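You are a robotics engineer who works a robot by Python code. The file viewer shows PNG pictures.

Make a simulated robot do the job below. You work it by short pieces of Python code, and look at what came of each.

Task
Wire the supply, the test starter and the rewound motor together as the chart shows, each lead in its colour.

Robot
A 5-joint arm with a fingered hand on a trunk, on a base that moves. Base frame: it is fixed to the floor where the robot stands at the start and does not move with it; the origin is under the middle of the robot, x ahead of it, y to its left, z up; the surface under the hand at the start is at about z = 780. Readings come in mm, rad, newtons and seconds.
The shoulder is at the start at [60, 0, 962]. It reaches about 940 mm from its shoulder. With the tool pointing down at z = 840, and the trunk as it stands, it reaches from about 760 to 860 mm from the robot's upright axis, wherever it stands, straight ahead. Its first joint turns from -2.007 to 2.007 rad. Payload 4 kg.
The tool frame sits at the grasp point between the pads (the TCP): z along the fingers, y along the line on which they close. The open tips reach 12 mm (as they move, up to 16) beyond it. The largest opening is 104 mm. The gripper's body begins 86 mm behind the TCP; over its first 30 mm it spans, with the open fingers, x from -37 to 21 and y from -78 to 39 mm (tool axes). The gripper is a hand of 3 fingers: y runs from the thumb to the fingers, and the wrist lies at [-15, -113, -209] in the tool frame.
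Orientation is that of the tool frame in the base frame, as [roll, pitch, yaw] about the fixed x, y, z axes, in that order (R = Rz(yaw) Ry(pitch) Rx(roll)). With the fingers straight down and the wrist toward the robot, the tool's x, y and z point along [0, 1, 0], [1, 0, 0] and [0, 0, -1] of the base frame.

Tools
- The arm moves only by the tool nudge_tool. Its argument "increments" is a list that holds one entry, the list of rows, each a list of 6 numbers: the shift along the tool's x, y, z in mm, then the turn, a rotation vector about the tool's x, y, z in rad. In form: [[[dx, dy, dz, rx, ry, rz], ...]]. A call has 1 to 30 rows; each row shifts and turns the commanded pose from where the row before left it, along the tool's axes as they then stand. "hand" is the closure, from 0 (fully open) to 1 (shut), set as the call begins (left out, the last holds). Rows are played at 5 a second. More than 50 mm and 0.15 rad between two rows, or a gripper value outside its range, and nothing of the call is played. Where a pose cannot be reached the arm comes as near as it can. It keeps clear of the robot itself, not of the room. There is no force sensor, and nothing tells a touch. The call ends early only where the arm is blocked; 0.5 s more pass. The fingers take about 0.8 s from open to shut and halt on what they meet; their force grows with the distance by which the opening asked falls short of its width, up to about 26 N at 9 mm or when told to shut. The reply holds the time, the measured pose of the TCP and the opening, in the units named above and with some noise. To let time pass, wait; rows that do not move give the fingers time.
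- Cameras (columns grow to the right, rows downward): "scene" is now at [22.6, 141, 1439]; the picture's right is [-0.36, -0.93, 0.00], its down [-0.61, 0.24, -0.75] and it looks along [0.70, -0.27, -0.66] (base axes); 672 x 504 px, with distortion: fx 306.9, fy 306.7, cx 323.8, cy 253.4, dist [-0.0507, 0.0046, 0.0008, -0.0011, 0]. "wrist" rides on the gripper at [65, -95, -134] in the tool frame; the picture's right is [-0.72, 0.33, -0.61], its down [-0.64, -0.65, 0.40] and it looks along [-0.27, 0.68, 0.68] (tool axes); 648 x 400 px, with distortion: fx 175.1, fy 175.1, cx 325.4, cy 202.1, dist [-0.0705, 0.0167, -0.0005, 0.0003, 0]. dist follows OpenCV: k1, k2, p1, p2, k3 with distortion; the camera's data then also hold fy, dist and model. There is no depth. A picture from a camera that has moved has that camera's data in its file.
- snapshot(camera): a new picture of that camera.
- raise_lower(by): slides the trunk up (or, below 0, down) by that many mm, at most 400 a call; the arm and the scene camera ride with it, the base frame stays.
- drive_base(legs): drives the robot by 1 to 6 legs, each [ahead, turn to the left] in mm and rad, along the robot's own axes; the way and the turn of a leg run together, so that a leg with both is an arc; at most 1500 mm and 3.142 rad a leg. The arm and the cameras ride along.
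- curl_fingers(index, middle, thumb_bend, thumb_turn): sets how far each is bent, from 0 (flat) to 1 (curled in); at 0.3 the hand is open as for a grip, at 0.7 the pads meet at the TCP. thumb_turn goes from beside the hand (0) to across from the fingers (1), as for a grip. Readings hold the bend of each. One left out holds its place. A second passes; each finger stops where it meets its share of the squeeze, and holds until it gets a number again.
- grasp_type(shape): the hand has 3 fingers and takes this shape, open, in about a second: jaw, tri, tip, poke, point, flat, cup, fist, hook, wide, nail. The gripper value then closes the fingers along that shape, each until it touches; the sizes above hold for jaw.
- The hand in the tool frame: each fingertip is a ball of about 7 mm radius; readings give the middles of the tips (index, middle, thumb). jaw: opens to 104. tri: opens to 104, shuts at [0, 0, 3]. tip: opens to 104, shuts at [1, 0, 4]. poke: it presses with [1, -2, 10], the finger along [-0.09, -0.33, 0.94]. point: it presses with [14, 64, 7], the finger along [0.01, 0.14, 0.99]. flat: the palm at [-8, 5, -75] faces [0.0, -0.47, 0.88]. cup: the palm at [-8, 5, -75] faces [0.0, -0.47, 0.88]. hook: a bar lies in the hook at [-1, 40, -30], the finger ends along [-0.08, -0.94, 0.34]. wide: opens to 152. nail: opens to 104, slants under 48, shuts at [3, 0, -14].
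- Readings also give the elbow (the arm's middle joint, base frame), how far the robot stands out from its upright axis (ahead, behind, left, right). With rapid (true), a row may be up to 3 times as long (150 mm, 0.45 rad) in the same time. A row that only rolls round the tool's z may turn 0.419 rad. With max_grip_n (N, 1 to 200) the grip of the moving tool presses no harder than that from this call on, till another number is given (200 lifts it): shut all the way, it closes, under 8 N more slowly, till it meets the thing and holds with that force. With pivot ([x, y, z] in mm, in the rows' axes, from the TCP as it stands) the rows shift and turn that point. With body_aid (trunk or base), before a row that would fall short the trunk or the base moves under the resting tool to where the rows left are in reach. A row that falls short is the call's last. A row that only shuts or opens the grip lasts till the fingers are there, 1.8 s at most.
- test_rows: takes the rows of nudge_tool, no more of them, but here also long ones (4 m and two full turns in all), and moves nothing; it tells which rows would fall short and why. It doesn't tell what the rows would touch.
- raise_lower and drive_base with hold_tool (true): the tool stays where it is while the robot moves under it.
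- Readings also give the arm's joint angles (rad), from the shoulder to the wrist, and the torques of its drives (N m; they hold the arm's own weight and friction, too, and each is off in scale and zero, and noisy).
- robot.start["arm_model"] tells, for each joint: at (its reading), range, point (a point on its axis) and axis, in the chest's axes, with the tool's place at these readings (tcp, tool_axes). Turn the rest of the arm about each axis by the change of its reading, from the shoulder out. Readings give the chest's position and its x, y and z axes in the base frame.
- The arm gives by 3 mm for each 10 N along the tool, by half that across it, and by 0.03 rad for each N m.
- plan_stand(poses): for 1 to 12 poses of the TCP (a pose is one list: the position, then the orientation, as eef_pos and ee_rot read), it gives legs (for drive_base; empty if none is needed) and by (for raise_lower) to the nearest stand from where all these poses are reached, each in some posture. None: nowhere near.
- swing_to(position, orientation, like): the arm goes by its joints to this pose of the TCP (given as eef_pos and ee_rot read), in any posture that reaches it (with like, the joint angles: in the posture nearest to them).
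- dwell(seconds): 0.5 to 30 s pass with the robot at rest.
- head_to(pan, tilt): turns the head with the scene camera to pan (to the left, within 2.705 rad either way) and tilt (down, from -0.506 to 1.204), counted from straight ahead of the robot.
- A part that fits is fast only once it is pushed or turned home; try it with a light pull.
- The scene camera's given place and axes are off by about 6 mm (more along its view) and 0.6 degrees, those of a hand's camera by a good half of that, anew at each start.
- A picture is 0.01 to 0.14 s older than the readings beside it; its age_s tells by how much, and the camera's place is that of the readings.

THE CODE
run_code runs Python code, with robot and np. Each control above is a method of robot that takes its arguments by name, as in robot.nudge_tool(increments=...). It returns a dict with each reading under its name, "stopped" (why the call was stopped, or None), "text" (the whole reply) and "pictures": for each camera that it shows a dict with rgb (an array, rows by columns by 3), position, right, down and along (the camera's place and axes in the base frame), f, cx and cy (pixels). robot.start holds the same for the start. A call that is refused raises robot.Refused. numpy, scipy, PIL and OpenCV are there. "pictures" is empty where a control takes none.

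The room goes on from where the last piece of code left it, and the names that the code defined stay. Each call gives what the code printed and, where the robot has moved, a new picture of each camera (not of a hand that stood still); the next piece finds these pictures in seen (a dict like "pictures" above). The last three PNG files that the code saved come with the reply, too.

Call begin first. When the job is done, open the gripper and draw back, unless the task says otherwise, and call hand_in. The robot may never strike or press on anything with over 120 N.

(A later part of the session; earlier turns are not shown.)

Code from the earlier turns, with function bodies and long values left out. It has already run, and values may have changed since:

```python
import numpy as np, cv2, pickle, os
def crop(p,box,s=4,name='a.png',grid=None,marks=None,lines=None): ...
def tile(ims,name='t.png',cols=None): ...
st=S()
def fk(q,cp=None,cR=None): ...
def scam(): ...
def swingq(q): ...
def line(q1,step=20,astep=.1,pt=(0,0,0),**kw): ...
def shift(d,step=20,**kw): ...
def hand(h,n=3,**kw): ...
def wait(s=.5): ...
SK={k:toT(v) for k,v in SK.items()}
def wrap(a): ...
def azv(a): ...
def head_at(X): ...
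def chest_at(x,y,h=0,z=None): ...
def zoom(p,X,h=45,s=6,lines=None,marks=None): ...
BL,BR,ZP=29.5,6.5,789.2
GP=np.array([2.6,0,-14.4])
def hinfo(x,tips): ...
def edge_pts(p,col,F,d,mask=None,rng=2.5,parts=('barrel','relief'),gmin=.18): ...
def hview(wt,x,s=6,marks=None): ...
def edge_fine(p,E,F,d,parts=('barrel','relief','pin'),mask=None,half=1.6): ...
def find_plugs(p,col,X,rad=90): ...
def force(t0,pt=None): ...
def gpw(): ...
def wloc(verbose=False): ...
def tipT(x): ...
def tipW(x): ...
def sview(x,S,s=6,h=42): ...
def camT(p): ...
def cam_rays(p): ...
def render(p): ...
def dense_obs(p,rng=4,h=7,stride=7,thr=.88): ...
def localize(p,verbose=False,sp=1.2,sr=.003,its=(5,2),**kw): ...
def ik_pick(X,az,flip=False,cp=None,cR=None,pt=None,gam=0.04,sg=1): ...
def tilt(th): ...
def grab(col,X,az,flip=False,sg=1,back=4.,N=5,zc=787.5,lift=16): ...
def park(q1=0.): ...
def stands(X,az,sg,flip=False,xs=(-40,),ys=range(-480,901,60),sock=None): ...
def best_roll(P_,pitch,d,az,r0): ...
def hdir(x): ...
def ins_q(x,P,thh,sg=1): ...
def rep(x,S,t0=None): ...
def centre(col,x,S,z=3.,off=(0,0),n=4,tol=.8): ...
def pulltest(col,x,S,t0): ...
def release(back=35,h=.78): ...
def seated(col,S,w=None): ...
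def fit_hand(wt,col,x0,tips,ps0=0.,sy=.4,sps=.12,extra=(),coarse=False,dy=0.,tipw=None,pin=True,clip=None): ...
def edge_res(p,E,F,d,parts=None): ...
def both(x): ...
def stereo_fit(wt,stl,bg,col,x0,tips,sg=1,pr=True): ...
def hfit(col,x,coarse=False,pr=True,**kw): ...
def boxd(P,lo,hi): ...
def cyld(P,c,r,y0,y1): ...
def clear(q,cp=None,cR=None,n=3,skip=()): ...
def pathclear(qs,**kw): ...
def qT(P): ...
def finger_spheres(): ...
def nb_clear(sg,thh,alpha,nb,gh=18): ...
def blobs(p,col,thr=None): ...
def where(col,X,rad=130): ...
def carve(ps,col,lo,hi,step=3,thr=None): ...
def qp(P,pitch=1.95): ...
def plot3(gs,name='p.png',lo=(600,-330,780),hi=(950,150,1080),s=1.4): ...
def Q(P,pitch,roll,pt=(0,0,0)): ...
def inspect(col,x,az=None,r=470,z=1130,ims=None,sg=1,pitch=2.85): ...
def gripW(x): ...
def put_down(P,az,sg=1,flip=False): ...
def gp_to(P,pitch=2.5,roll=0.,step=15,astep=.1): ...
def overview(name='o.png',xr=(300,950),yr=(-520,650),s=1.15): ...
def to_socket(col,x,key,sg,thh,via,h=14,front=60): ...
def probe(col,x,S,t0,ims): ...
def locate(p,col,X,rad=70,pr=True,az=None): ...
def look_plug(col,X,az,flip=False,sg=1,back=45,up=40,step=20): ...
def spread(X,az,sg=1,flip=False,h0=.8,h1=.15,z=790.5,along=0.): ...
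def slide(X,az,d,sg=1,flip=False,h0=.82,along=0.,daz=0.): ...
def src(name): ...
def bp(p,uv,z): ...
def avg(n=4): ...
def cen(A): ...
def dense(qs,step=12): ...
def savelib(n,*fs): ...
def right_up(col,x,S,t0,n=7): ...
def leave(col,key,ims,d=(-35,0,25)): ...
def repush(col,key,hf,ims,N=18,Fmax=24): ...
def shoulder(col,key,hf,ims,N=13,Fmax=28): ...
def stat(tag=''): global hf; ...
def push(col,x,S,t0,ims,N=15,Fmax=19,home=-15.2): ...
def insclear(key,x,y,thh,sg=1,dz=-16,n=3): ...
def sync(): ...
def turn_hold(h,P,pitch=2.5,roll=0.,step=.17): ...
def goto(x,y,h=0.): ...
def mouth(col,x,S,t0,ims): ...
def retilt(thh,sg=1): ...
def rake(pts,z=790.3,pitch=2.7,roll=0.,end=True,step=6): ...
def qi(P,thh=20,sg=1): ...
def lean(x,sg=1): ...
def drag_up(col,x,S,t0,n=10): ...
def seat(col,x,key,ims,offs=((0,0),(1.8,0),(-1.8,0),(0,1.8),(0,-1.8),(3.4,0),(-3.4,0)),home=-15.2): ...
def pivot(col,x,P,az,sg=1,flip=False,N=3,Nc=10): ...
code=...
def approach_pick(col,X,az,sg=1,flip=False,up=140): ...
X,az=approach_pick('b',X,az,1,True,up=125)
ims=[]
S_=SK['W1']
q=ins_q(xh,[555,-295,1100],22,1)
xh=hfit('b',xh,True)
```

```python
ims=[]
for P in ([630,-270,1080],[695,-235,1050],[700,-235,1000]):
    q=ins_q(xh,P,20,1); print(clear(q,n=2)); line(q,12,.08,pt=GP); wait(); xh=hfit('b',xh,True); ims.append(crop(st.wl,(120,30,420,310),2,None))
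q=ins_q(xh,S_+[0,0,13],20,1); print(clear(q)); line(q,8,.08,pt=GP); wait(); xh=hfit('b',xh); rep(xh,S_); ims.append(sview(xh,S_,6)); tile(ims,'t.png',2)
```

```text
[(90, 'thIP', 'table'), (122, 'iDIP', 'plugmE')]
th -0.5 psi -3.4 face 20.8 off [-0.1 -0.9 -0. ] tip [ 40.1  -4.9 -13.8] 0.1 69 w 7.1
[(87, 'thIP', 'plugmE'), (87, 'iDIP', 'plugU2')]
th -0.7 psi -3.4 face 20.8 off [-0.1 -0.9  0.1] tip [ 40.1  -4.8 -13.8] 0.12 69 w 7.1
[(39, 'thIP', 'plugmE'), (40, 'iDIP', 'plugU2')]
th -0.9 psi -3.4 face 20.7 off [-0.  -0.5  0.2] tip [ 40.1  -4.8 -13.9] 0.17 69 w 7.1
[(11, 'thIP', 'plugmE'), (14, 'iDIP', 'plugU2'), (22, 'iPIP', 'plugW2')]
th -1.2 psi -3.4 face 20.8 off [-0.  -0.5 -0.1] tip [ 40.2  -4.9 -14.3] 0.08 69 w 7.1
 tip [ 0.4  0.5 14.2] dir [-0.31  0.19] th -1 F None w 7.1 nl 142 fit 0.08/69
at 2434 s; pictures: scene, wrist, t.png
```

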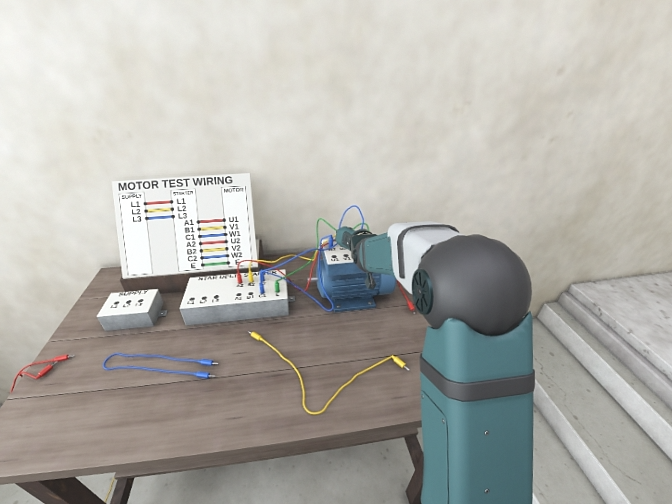

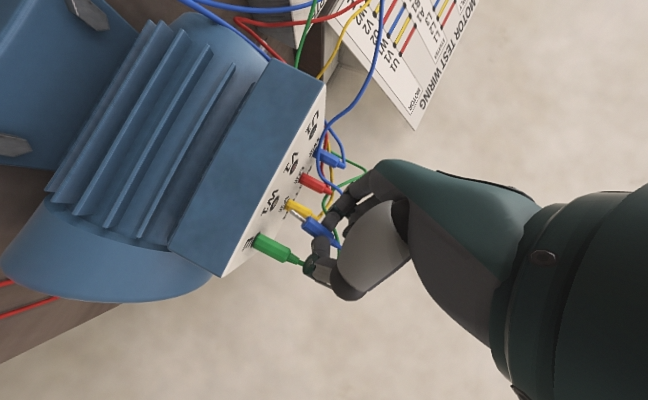

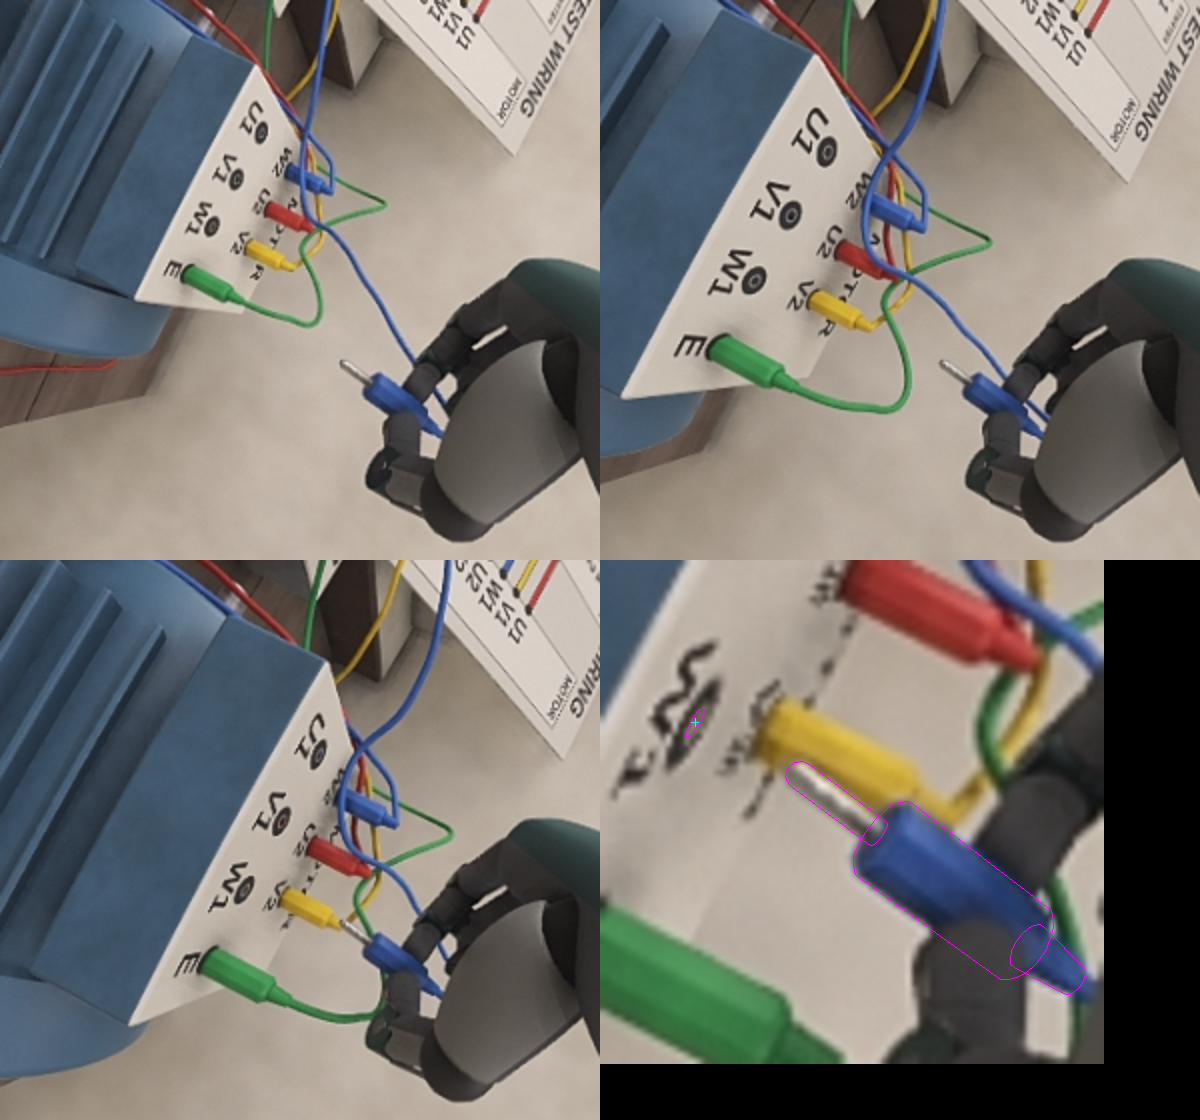

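```python
ims=[]; xh,ok=seat('b',xh,'W1',ims,offs=((0,0),(1.8,0),(-1.8,0))); print(hinfo(xh,st.tips)); tile(ims,'t.png')
```

```text
tip [-0.7 -0.9  4.5] dir [-0.32  0.2 ] th -2 F None w 7.1 nl 122 fit 0.15/69
 tip [-0.2  0.1  4.2] dir [-0.32  0.2 ] th -2 F None w 7.1 nl 125 fit 0.13/70
 tip [0.1 0.4 1.5] dir [-0.32  0.2 ] th -2 F [-0.4 -0.2  0.3] w 7.1 nl 124 fit 0.12/70
 tip [ 0.9  0.5 -0.3] dir [-0.32  0.2 ] th -2 F [-1.5  0.2  0.3] w 7.1 nl 118 fit 0.11/70
 tip [ 0.4  0.3 -1.2] dir [-0.31  0.19] th -1 F [ 1.4 -0.5 -0.6] w 7.1 nl 116 fit 0.12/70
 tip [ 1.5 -0.8 -3.6] dir [-0.28  0.16] th 1 F [ 0.2 -0.3  0.4] w 7.1 nl 124 fit 0.10/68
 tip [ 2.  -1.2 -3.8] dir [-0.26  0.15] th 3 F [ 2.1 -0.5  0.9] w 6.9 nl 123 fit 0.11/67
 tip [ 1.5 -0.8 -3.9] dir [-0.27  0.16] th 2 F [-0.6 -0.3  4.5] w 6.7 nl 121 fit 0.09/64
 tip [ 1.  -1.1 -3.8] dir [-0.22  0.12] th 6 F [ 2.3 -1.   5.4] w 6.2 nl 119 fit 0.11/64
 tip [ 1.4 -1.2 -3.7] dir [-0.18  0.08] th 9 F [ 2.7 -1.6  4.8] w 6.1 nl 118 fit 0.09/63
 tip [ 0.7 -0.7 -4.1] dir [-0.14  0.05] th 12 F [ 1.2 -1.6  4.8] w 6.1 nl 121 fit 0.11/61
 tip [ 1.  -0.8 -4.5] dir [-0.08 -0.  ] th 16 F [ 0.3 -2.3  3. ] w 6.1 nl 126 fit 0.13/62
 tip [ 0.6 -1.1 -5.2] dir [-0.04 -0.04] th 20 F [ 1.5 -1.3  1.5] w 6.2 nl 126 fit 0.16/64
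 tip [ 0.1 -1.3 -6.1] dir [-0.   -0.07] th 22 F [ 1.5 -0.1  5.4] w 5.6 nl 125 fit 0.14/64
 tip [-0.2 -1.2 -9.2] dir [-0.02 -0.05] th 21 F [1.  0.5 4.1] w 5.6 nl 126 fit 0.16/63
 tip [ 0.2 -0.9 -9.7] dir [-0.04 -0.04] th 20 F [ 0.8 -1.3  5.7] w 5.6 nl 122 fit 0.22/64
 tip [ -0.9  -0.9 -10. ] dir [-0.05 -0.03] th 19 F [ 1.  -0.4  9.4] w 5.7 nl 118 fit 0.22/64
 tip [ -0.4  -1.  -10.3] dir [-0.04 -0.03] th 19 F [ 0.3 -2.2 11.5] w 5.7 nl 119 fit 0.23/62
 tip [ -1.5  -0.7 -12.1] dir [-0.07 -0.01] th 17 F [ 0.2 -1.6 12.2] w 5.8 nl 129 fit 0.15/63
 tip [ -2.4  -0.9 -17. ] dir [-0.07 -0.01] th 17 F [-0.1 -1.2  9.4] w 5.8 nl 119 fit 0.16/62
 tip [ -2.   -0.8 -16.8] dir [-0.07 -0.01] th 17 F [-0.6 -2.3 12.6] w 5.8 nl 119 fit 0.14/64
 tip [ -4.9  -0.3 -16.1] dir [-0.15  0.05] th 11 F [-2.7 -0.5 -2.3] w 5.7 nl 123 fit 0.12/62
holds True
th 16.8 psi -3.4 face 19.2 off [-0.1 -0.7  0.2] tip [36.8 -4.6 -4.6]
at 2451 s; pictures: scene, wrist, t.png
```

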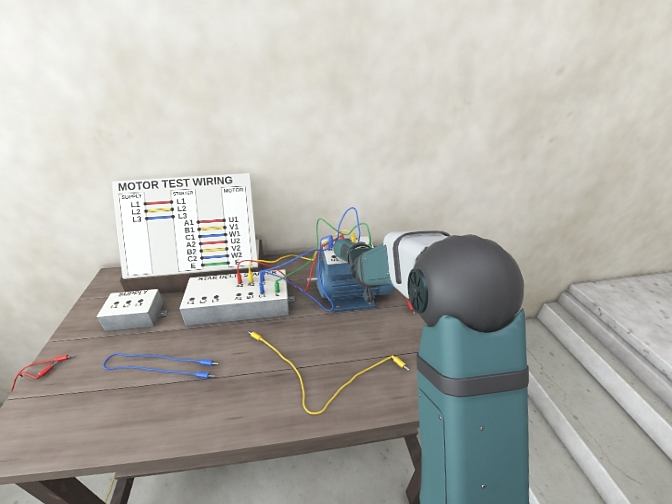

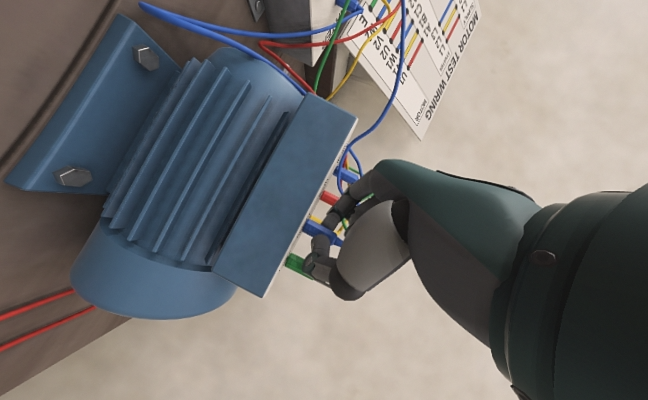

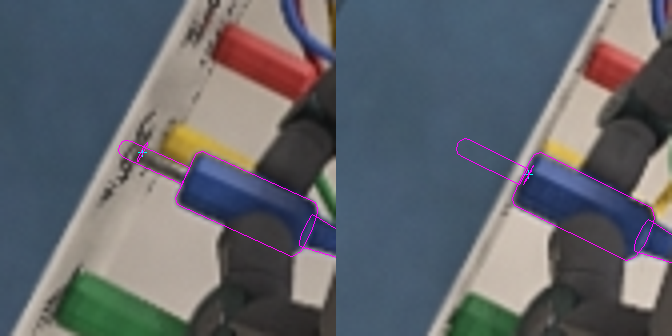

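```python
ims=[]; leave('b','W1',ims,d=(-35,0,20)); tile(ims,'t.png')
gp_to([540,-220,1080],2.3,-.3,25,.12); gp_to([590,-350,1080],2.5,0.,25,.12); wait(); w2=wloc(); zoom(w2,np.array([720,-200,975.]),90,5).save('a.png')
park(1.0); head_at([620,-100,850]); wait(); sc,n=localize(scam()); zoom(sc,np.array([720,-90,900.]),85,6).save('b.png')
```

```text
seat -0.3
at 2466 s; pictures: scene, wrist, t.png, a.png, b.png
```

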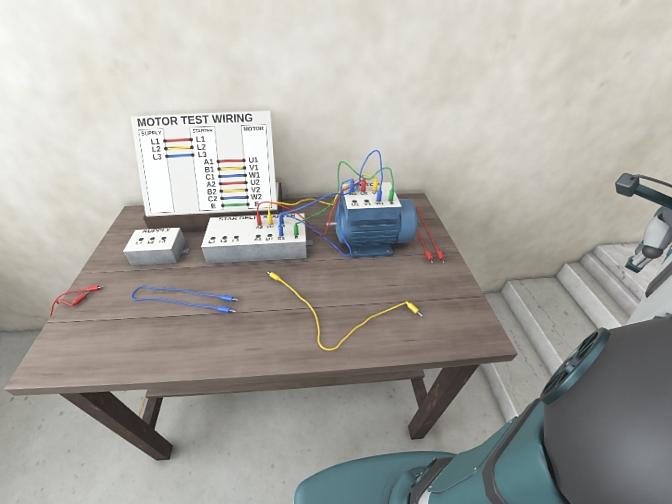

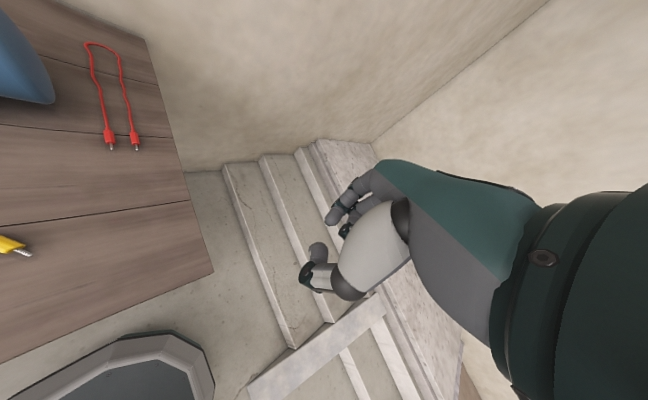

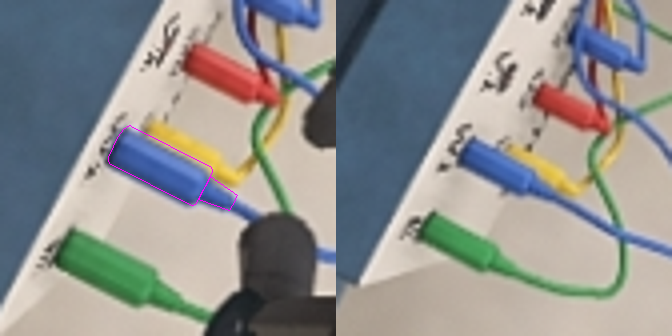

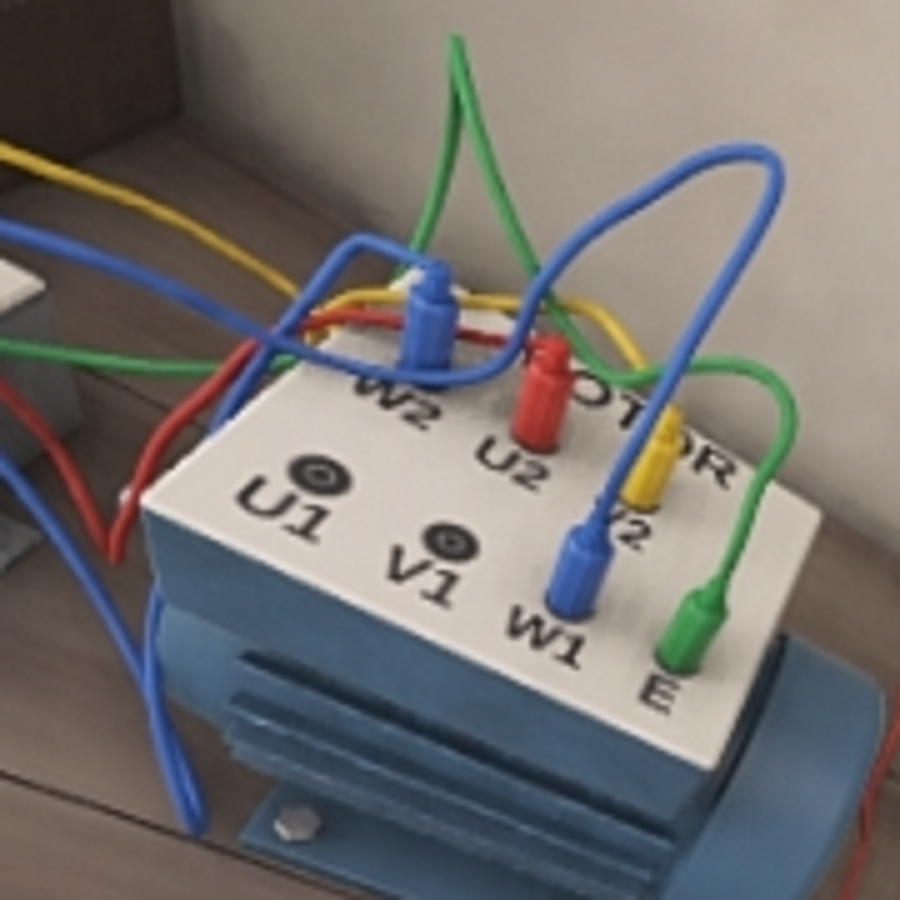

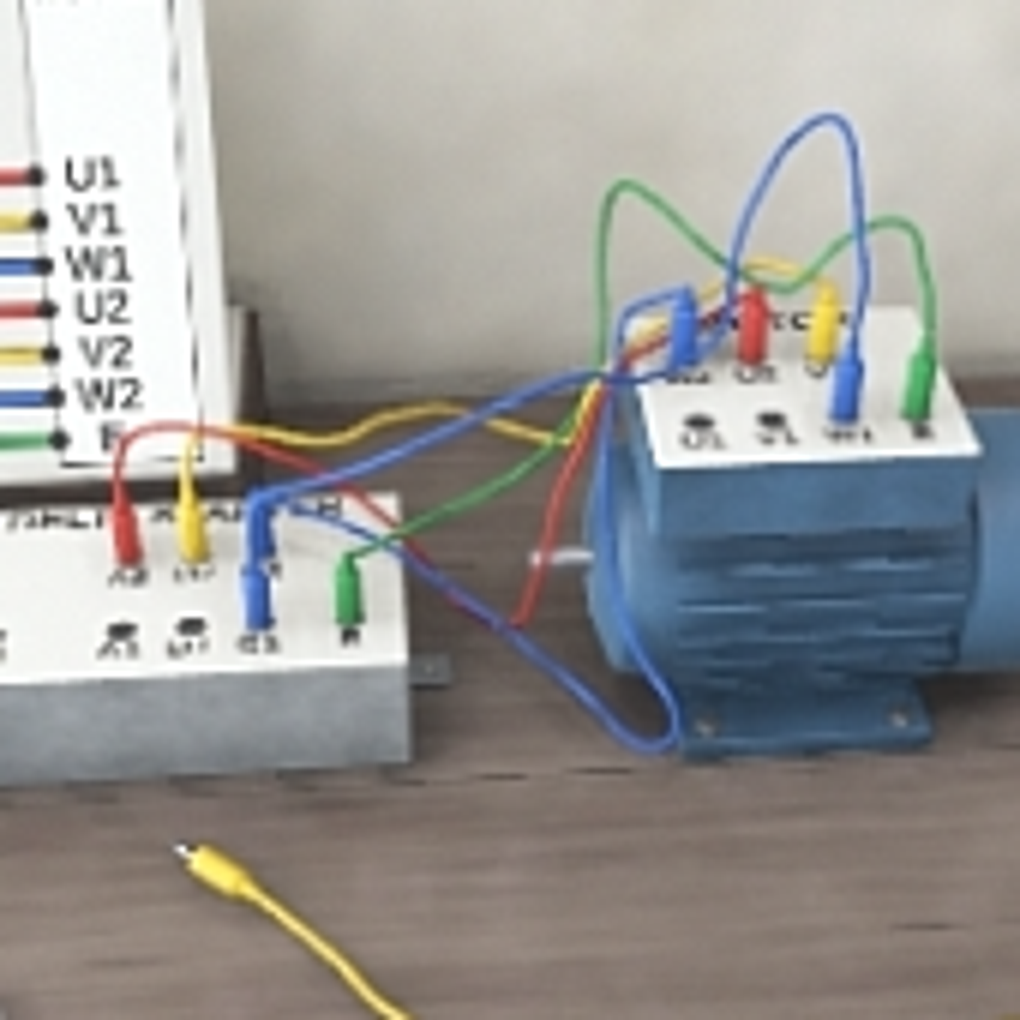

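```python
X,az,e=locate(sc,'y',np.array([608.,60,ZP]),25,az=np.radians(42))
for y in (120,180,240,300):
    cp,cR=chest_at(-30,y); print(y,[round(tilt(ik_pick(X,az+np.radians(d),False,cp,cR)[1])) for d in (0,8)],clear(ik_pick(X,az,False,cp,cR)[0],cp,cR,2,skip=('table',)))
    print('   ',insclear('B1',-30,y,22))
```

```text
plug [597.6  57.6] 47.4 rms 0.076 others []
120 [31, 22] [(31, 'iPIP', 'starter'), (74, 'palm4', 'plugtE')]
    (-2, 0, [(13, 'iDIP', 'starter'), (16, 'thIP', 'plugC1'), (21, 'iPIP', 'plugA2')])
180 [24, 17] [(30, 'iPIP', 'starter'), (71, 'palm4', 'plugtE')]
    (-7, 0, [(13, 'iDIP', 'starter'), (16, 'iPIP', 'plugA2'), (19, 'thIP', 'plugC1')])
240 [19, 12] [(29, 'iPIP', 'starter'), (69, 'palm4', 'plugtE')]
    (-12, 0, [(11, 'iPIP', 'plugA2'), (13, 'iDIP', 'starter'), (22, 'thIP', 'plugC1')])
300 [14, 8] [(29, 'iPIP', 'starter'), (66, 'palm4', 'plugC1')]
    (-17, 0, [(7, 'iPIP', 'plugA2'), (13, 'iDIP', 'starter'), (22, 'iDIP', 'plugB2')])
at 2466 s; pictures: none, as the robot has not moved
```

```python
park(0.); goto(-30,145,0)
X,az=approach_pick('y',X,az,1,False,up=140); print(tilt(ik_pick(X,az)[1]),clear(ik_pick(X,az)[0],skip=('table',)))
xh=grab('y',X,az,False,1,back=4)
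hand(1.0,2,max_grip_n=10); shift([-25,0,60],12); gp_to([530,40,930],2.6,.2,18,.1)
ims=[]; xh=inspect('y',xh,np.radians(-12),r=490,z=1010,ims=ims,sg=1); tile(ims,'t.png')
```

```text
base [-29.927 147.061   0.02 ]
plug [598.7  58.8] 47.9 rms 0.045 others []
26.888236014827616 [(29, 'iPIP', 'starter'), (71, 'palm4', 'plugtE'), (72, 'palm4', 'plugC1')]
tilt 27 at [-0.1 -0.2 -0.4] F [0.6 1.1 2.4] 348
th 24.2 psi 0.0 face 18.9 off [-0.5 -1.   1.1] tip [34.2 -1.9  1.7] 0.14 61 w 8.3
stereo th 8.3 psi -0.2 face 19.2 off [-0.4 -0.9  2.4] tip [37.5 -3.1 -6.5] res 12.2 160
 landmarks 314 255 roll -0.1
at 2505 s; pictures: scene, wrist, t.png
```

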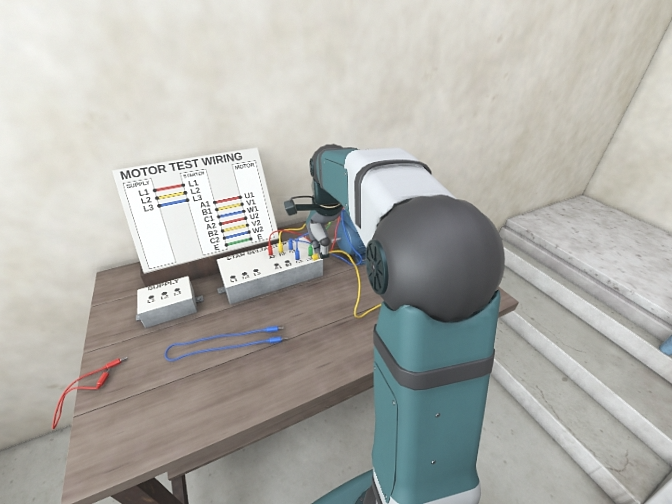

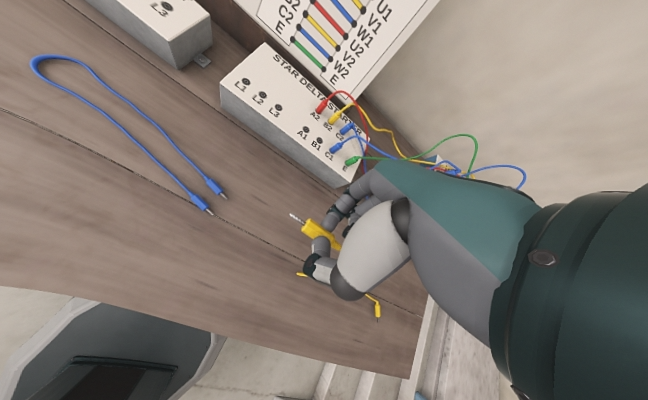

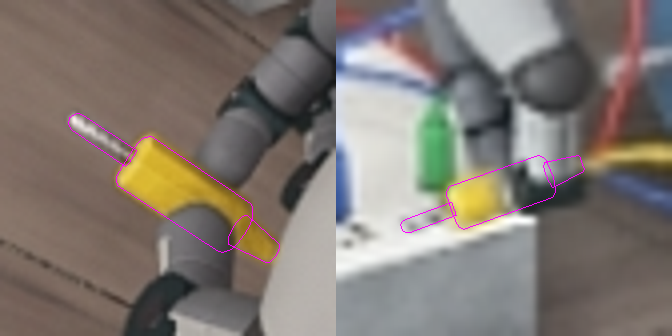

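```python
S_=SK['B1']; xh=to_socket('y',xh,'B1',1,21,[590,90,930]); tile([sview(xh,S_,7)],'t.png')
```

```text
clear (90, 'thIP', 'table')
th -3.1 psi -0.2 face 18.9 off [ 0.1 -0.9  2.4] tip [ 38.1  -3.1 -13.4] 0.17 65 w 7.1
clear (47, 'iDIP', 'starter')
clear (13, 'thIP', 'plugC1') final [(6, 'thIP', 'plugC1'), (6, 'iPIP', 'plugA2'), (11, 'thIP', 'starter')]
th -2.3 psi -0.2 face 18.7 off [ 0.1 -0.9  2.6] tip [ 37.9  -3.1 -12.8] 0.23 66 w 7.1
 tip [ 1.6 -1.8 14.7] dir [-0.29  0.28] th -2 F None w 7.1 nl 274 fit 0.23/66
at 2523 s; pictures: scene, wrist, t.png
```

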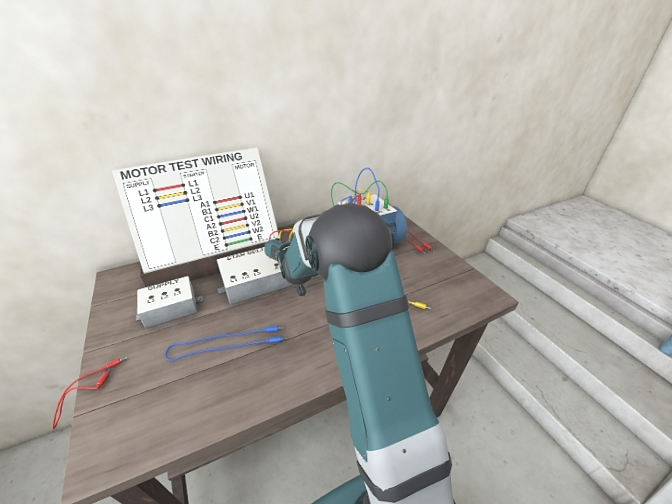

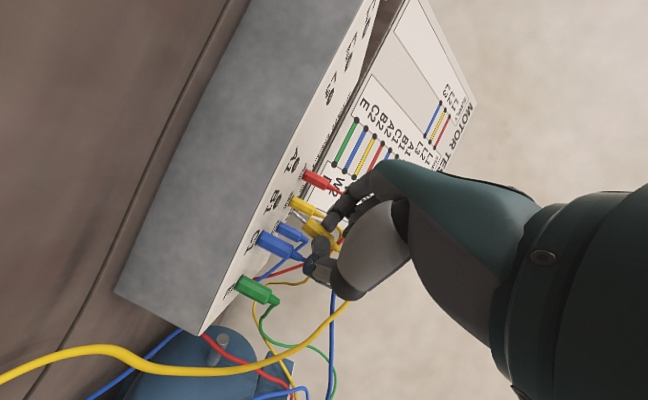

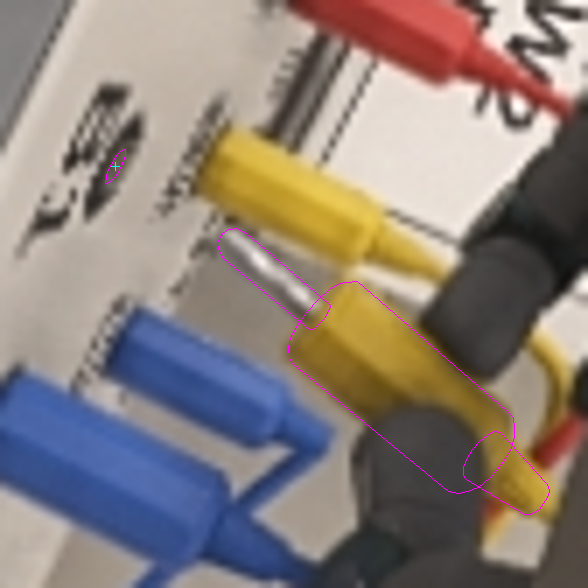

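```python
ims=[]; xh,ok=seat('y',xh,'B1',ims,offs=((0,0),(1.8,0),(-1.8,0))); print(hinfo(xh,st.tips)); tile(ims,'t.png')
```

```text
tip [ 0.5 -0.8  3.8] dir [-0.27  0.26] th -1 F None w 7.1 nl 212 fit 0.22/67
 tip [-0.2 -0.4  3.7] dir [-0.27  0.27] th -1 F None w 7.1 nl 207 fit 0.23/67
 tip [-0.1 -0.1  2.3] dir [-0.27  0.26] th -1 F [ 1.2 -0.1 -0.2] w 7.1 nl 199 fit 0.22/65
 tip [-0.5  0.1  1.2] dir [-0.28  0.27] th -2 F [-1.3  0.2  0.5] w 7.1 nl 189 fit 0.23/66
 tip [-1.4  0.2  0.8] dir [-0.28  0.27] th -2 F [ 0.5 -0.7  2.2] w 7.1 nl 180 fit 0.22/62
 tip [-1.4  0.3  1.2] dir [-0.3   0.29] th -4 F [ 1.1 -1.1  3.2] w 6.9 nl 185 fit 0.26/59
 tip [-1.4  0.5  0.6] dir [-0.26  0.25] th -0 F [ 1.9 -0.8  2.3] w 6.5 nl 183 fit 0.22/58
 tip [-1.2  0.8  0.8] dir [-0.21  0.21] th 4 F [ 2.8 -1.6  4.1] w 6.5 nl 175 fit 0.18/54
 tip [-1.7  1.5  0.4] dir [-0.17  0.17] th 7 F [ 1.2 -0.5  5. ] w 6.4 nl 170 fit 0.21/51
 tip [-2.3  1.6 -2. ] dir [-0.13  0.13] th 10 F [ 0.4 -1.6  0. ] w 6.0 nl 149 fit 0.22/47
 tip [-2.5  2.1 -2.5] dir [-0.09  0.09] th 14 F [ 2.6 -0.1 -0.6] w 6.0 nl 146 fit 0.20/53
 tip [-2.5  1.5 -3.5] dir [-0.02  0.02] th 19 F [ 1.9 -0.9 -0.5] w 6.0 nl 143 fit 0.28/49
 tip [-1.7  1.2 -4.3] dir [-0.01  0.01] th 20 F [ 0.3 -0.6  1.1] w 6.0 nl 142 fit 0.31/51
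 tip [-1.2  0.5 -5.4] dir [-0.    0.01] th 21 F [ 0.7 -0.7  2.7] w 6.1 nl 139 fit 0.38/53
 tip [-1.2  0.4 -6.9] dir [ 0.01 -0.01] th 22 F [-1.  -0.7  3.4] w 5.5 nl 135 fit 0.30/50
 tip [-1.4  1.1 -9.7] dir [-0.02  0.02] th 19 F [-1.5 -0.5  3.4] w 5.3 nl 137 fit 0.33/44
 tip [ -2.    1.6 -10.7] dir [-0.04  0.04] th 18 F [ 0.5 -1.4  5.7] w 5.3 nl 130 fit 0.27/45
 tip [ -1.4   1.2 -11.5] dir [-0.03  0.04] th 18 F [-0.8 -1.   7.7] w 5.3 nl 123 fit 0.28/46
 tip [ -0.3   0.5 -12.1] dir [0. 0.] th 21 F [-0.5 -1.1  9.7] w 5.3 nl 123 fit 0.22/44
 tip [ -1.1   0.9 -14.2] dir [-0.01  0.01] th 20 F [ 0.3 -1.2  8.3] w 5.3 nl 113 fit 0.31/43
 tip [ -1.1   0.8 -16.5] dir [-0.01  0.01] th 20 F [-0.2 -1.4  8.5] w 5.3 nl 125 fit 0.32/46
 tip [ -0.5   0.6 -16.2] dir [-0.    0.01] th 20 F [-0.8 -2.1 12.8] w 4.8 nl 117 fit 0.35/43
 tip [ -0.6   0.  -17. ] dir [-0.01  0.01] th 20 F [ 1.7 -0.9 -3.2] w 4.2 nl 119 fit 0.41/48
holds True
th 20.5 psi -0.2 face 12.3 off [-0.8 -0.9  2.1] tip [29.4 -3.  -2. ]
at 2542 s; pictures: scene, wrist, t.png
```

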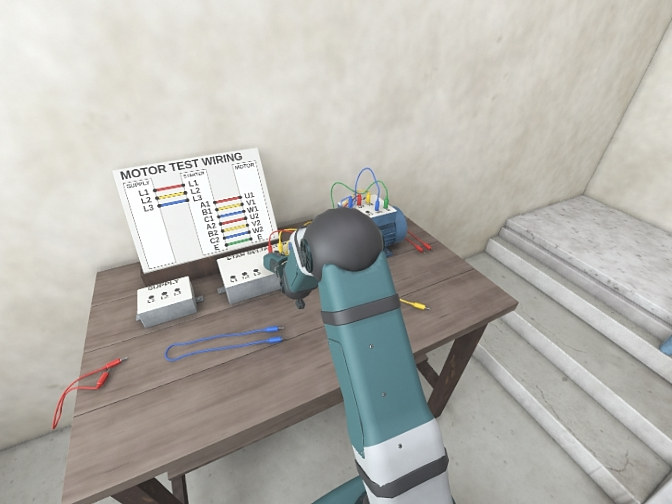

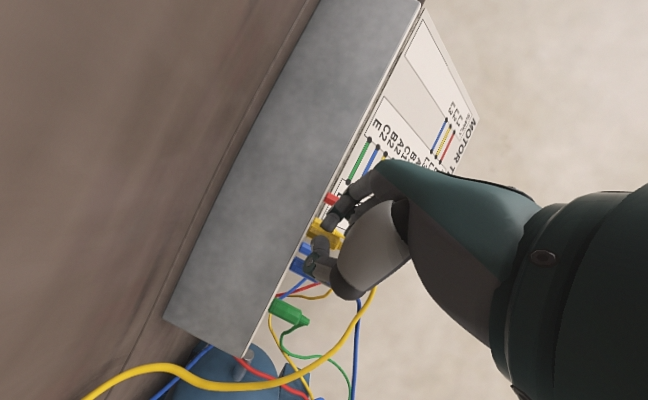

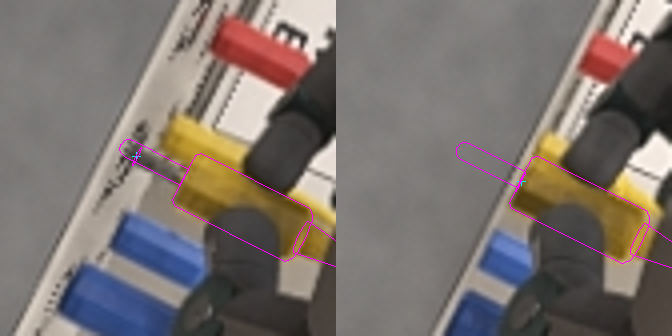

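```python
ims=[]; leave('y','B1',ims,d=(-30,15,25)); tile(ims,'t.png')
gp_to([540,110,1080],2.3,-.3,25,.12); park(1.0); head_at([560,-150,800]); wait(); sc=overview('o.png',(300,760),(-530,250),1.5)
X,az,e=locate(sc,'y',np.array([440.,-300,ZP]),70)
```

```text
seat -0.4
Traceback (most recent call last):
  File "code227", line 3, in <module>
    X,az,e=locate(sc,'y',np.array([440.,-300,ZP]),70)
           ~~~~~~^^^^^^^^^^^^^^^^^^^^^^^^^^^^^^^^^^^^
RuntimeError: no plug found
at 2556 s; pictures: scene, wrist, t.png, o.png
```

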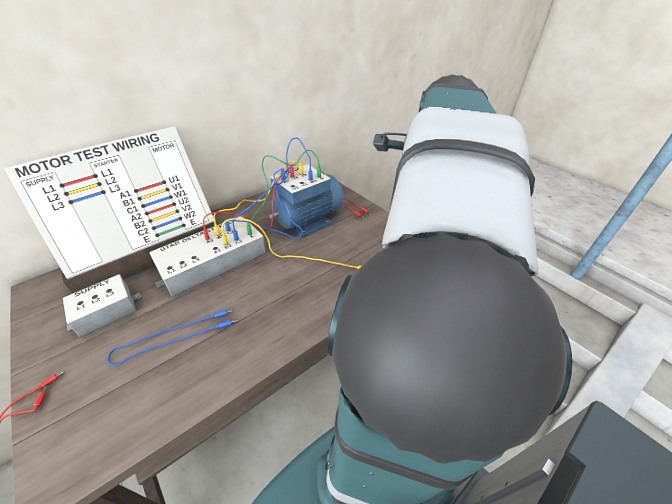

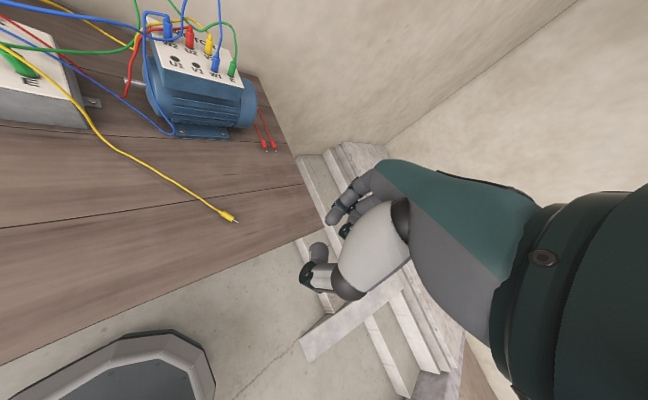

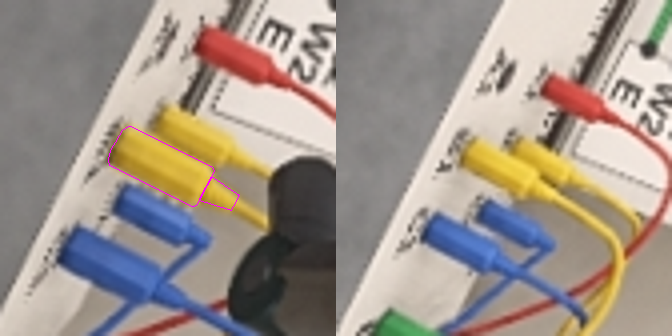

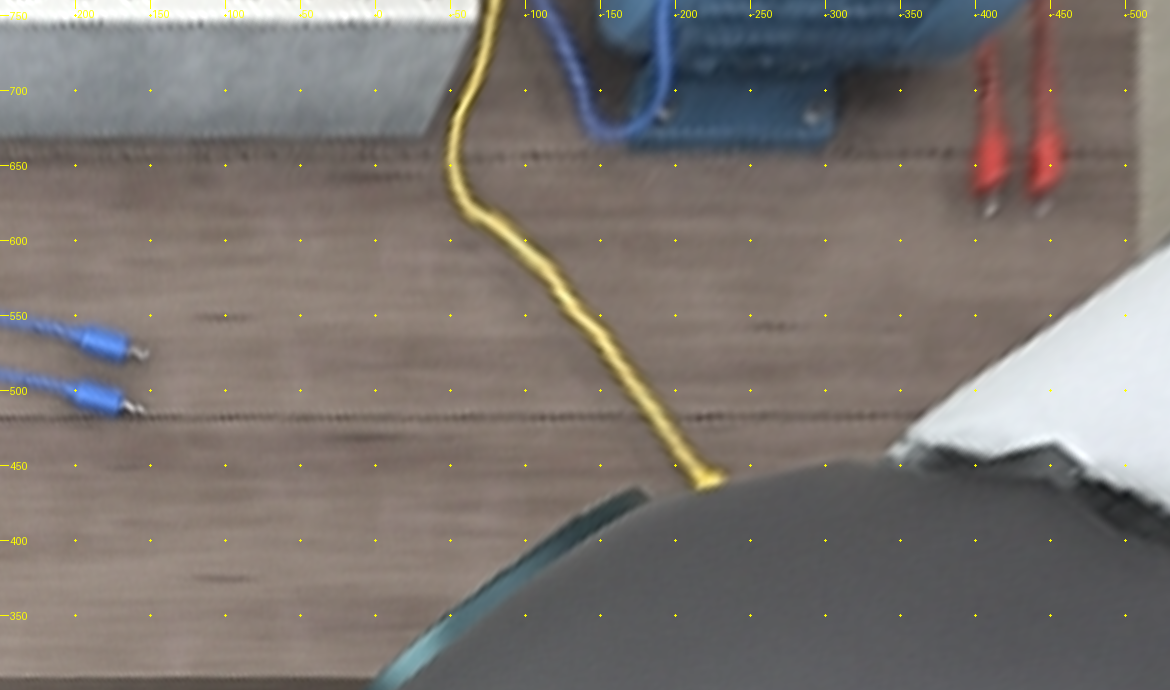

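```python
w=wloc(); X,az,e=locate(w,'y',np.array([425.,-230,ZP]),50,az=np.radians(-135))
for y in (-200,-150,-100,-50):
    cp,cR=chest_at(-30,y); q,th,e=ik_pick(X,az,True,cp,cR); print(y,round(tilt(th)),round(e),q.round(2),clear(q,cp,cR,2,skip=('table',)))
    print('   ',insclear('V1',-30,y,22))
```

```text
plug [ 428.2 -224.4] -140.6 rms 0.063 others []
-200 60 15 [ 0.    1.1   1.22  1.99 -1.92] [(-16, 'wrist', 'motor'), (2, 'wrist', 'tbox')]
    (1, 0, [(12, 'iDIP', 'tbox'), (14, 'thIP', 'plugW1'), (19, 'iDIP', 'plugW2')])
-150 50 0 [ 0.1   1.04  1.26  1.91 -2.07] [(-3, 'wrist', 'motor'), (-3, 'wrist', 'tbox')]
    (-3, 0, [(12, 'iDIP', 'tbox'), (16, 'thIP', 'plugW1'), (16, 'iPIP', 'plugW2')])
-100 37 0 [ 0.22  0.95  1.33  1.78 -2.27] [(18, 'wrist', 'tbox'), (31, 'wrist', 'motor')]
    (-7, 0, [(12, 'iDIP', 'tbox'), (12, 'iPIP', 'plugW2'), (19, 'thIP', 'plugW1')])
-50 28 0 [ 0.34  0.92  1.33  1.72 -2.44] [(36, 'wrist', 'tbox'), (56, 'wrist', 'motor')]
    (-11, 0, [(9, 'iPIP', 'plugW2'), (12, 'iDIP', 'tbox'), (21, 'thIP', 'plugW1')])
at 2556 s; pictures: none, as the robot has not moved
```

```python
park(0.); goto(-30,-105,0); ag=az+np.radians(8)
for P in (X+[-25,-15,130],X+[-10,0,80],X+[0,10,45],X):
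    q,th,e=ik_pick(P,ag,True); print((P-X),round(tilt(th)),round(e),clear(q,skip=('table',)))
q,th,e=ik_pick(X+[-25,-15,120],ag,True); assert e<1
swingq(Q([420,-230,950],2.9,0,GP)); qs=[st.qc+(q-st.qc)*t for t in np.linspace(0,1,12)]; print(pathclear(qs,skip=('table',)),min(fk(a)[0][2] for a in qs)); swingq(q)
q,th,e=ik_pick(X+[0,10,45],ag,True); line(q,15); wait(); w=wloc(); X,az,e=locate(w,'y',X,40,az=az)
```

```text
base [-29.533 -97.978  -0.013]
[-25. -15. 130.] 23 0 [(123, 'wrist', 'plugW1'), (125, 'wrist', 'plugmE'), (125, 'wrist', 'tbox')]
[-10.   0.  80.] 26 0 [(73, 'wrist', 'tbox'), (82, 'wrist', 'plugW1'), (89, 'wrist', 'plugmE')]
[ 0. 10. 45.] 28 0 [(42, 'wrist', 'tbox'), (65, 'wrist', 'plugW1'), (76, 'wrist', 'plugmE')]
[0. 0. 0.] 27 0 [(38, 'wrist', 'tbox'), (59, 'wrist', 'motor'), (63, 'wrist', 'plugW1')]
(118, 'wrist', 'tbox') 894.9561188560785
plug [ 427.6 -228.7] -134.3 rms 0.451 others []
at 2575 s; pictures: scene, wrist
```

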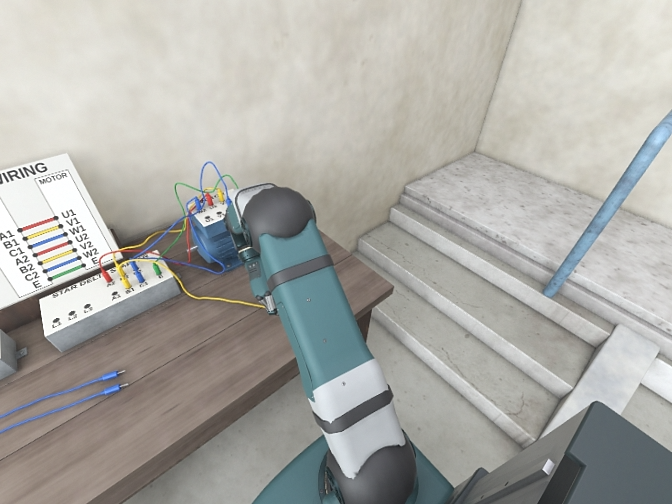

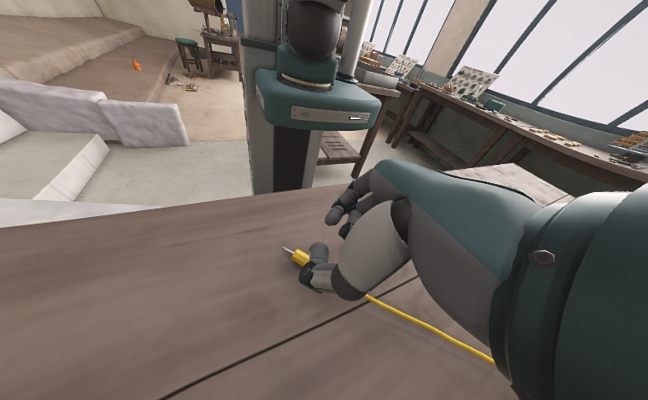

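```python
q,th,e=ik_pick(X+[22,38,42],ag,True); print(clear(q,skip=('table',))); line(q,15); wait(); w=wloc(); X,az,e=locate(w,'y',X,40,az=az); assert e<.15
ag=az+np.radians(6); print(tilt(ik_pick(X,ag,True)[1]),clear(ik_pick(X,ag,True)[0],skip=('table',)))
xh=grab('y',X,ag,True,1,back=4)
hand(1.0,2,max_grip_n=10); shift([0,10,50],10); gp_to([440,-190,920],3.5,-2.0,15,.1); gp_to([480,-160,1000],2.85,-.9,15,.1); wait(); xh=hfit('y',xh,True)
ims=[]; xh=inspect('y',xh,np.radians(-6),r=490,z=1070,ims=ims,sg=1); tile(ims,'t.png')
```

```text
[(9, 'wrist', 'tbox'), (47, 'wrist', 'plugW1'), (52, 'wrist', 'motor')]
plug [ 430. -228.] -139.2 rms 0.073 others []
26.844128554282328 [(36, 'wrist', 'tbox'), (57, 'wrist', 'motor'), (61, 'wrist', 'plugW1')]
tilt 27 at [ 0.8  0.6 -1.3] F [ 0.8 -1.1  4.3] None
th 24.9 psi 0.0 face 18.9 off [-0.5 -0.9  1. ] tip [34.5 -2.7  1.7] 0.16 61 w 6.8
th 26.7 psi -0.0 face 19.0 off [-0.8 -1.   1.5] tip [34.3 -2.7  3.1] 0.12 63 w 6.8
stereo th 16.0 psi -3.2 face 20.2 off [-0.6 -1.2  2. ] tip [37.3 -5.1 -2.2] res 43.2 191
 landmarks 168 286 roll -0.1
at 2601 s; pictures: scene, wrist, t.png
```

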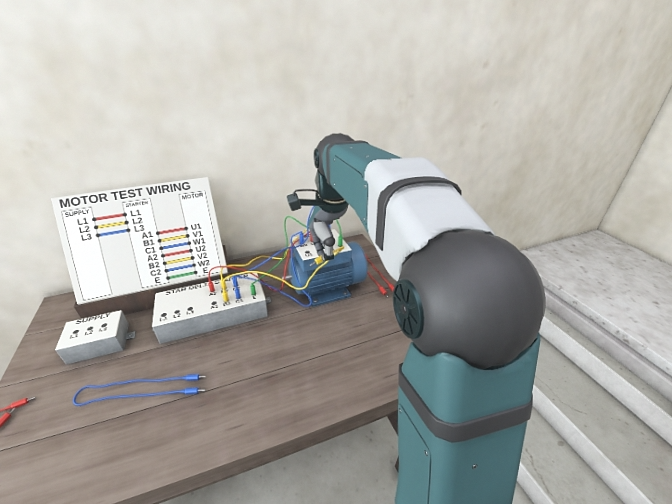

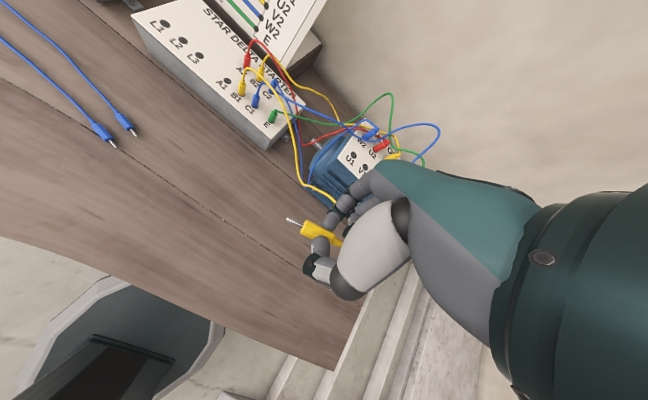

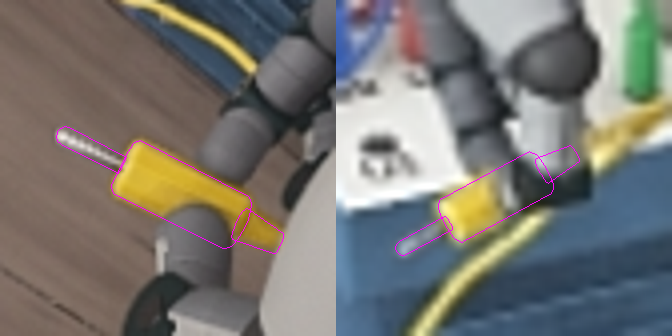

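```python
S_=SK['V1']; gp_to([520,-245,1125],2.4,0.1,16,.1)
q=ins_q(xh,[555,-260,1085],21,1); line(q,14,.08,pt=GP); wait(); xh=hfit('y',xh,True); ims=[crop(st.wl,(120,30,420,310),2,None)]
for P in ([630,-235,1060],[680,-205,1010]):
    q=ins_q(xh,P,21,1); print(clear(q,n=2)); line(q,12,.08,pt=GP); wait(); xh=hfit('y',xh,True); ims.append(crop(st.wl,(120,30,420,310),2,None))
q=ins_q(xh,S_+[0,0,13],21,1); print(clear(q)); line(q,8,.08,pt=GP); wait(); xh=hfit('y',xh); rep(xh,S_); ims.append(sview(xh,S_,6)); tile(ims,'t.png',2)
```

```text
th -1.8 psi -3.2 face 20.6 off [ 0.  -1.6  2.9] tip [ 39.6  -5.2 -12.7] 0.13 67 w 7.1
[(90, 'thIP', 'table'), (102, 'iDIP', 'plugW1')]
th -4.7 psi -3.2 face 18.1 off [ 0.2 -1.   2.8] tip [ 37.4  -5.  -14.3] 0.15 57 w 6.4
[(56, 'iDIP', 'plugW2'), (58, 'thIP', 'plugW1')]
th -4.0 psi -3.2 face 17.9 off [ 0.1 -0.6  2.3] tip [ 37.4  -5.  -14. ] 0.18 62 w 6.4
[(9, 'iPIP', 'plugW2'), (12, 'thIP', 'plugW1'), (17, 'iDIP', 'plugU2')]
th -5.1 psi -3.2 face 20.3 off [ 0.2 -0.6  2.4] tip [ 39.8  -5.2 -14.7] 0.24 69 w 6.4
 tip [-0.   0.3 12.6] dir [-0.34  0.28] th -5 F None w 6.4 nl 147 fit 0.24/69
at 2618 s; pictures: scene, wrist, t.png
```

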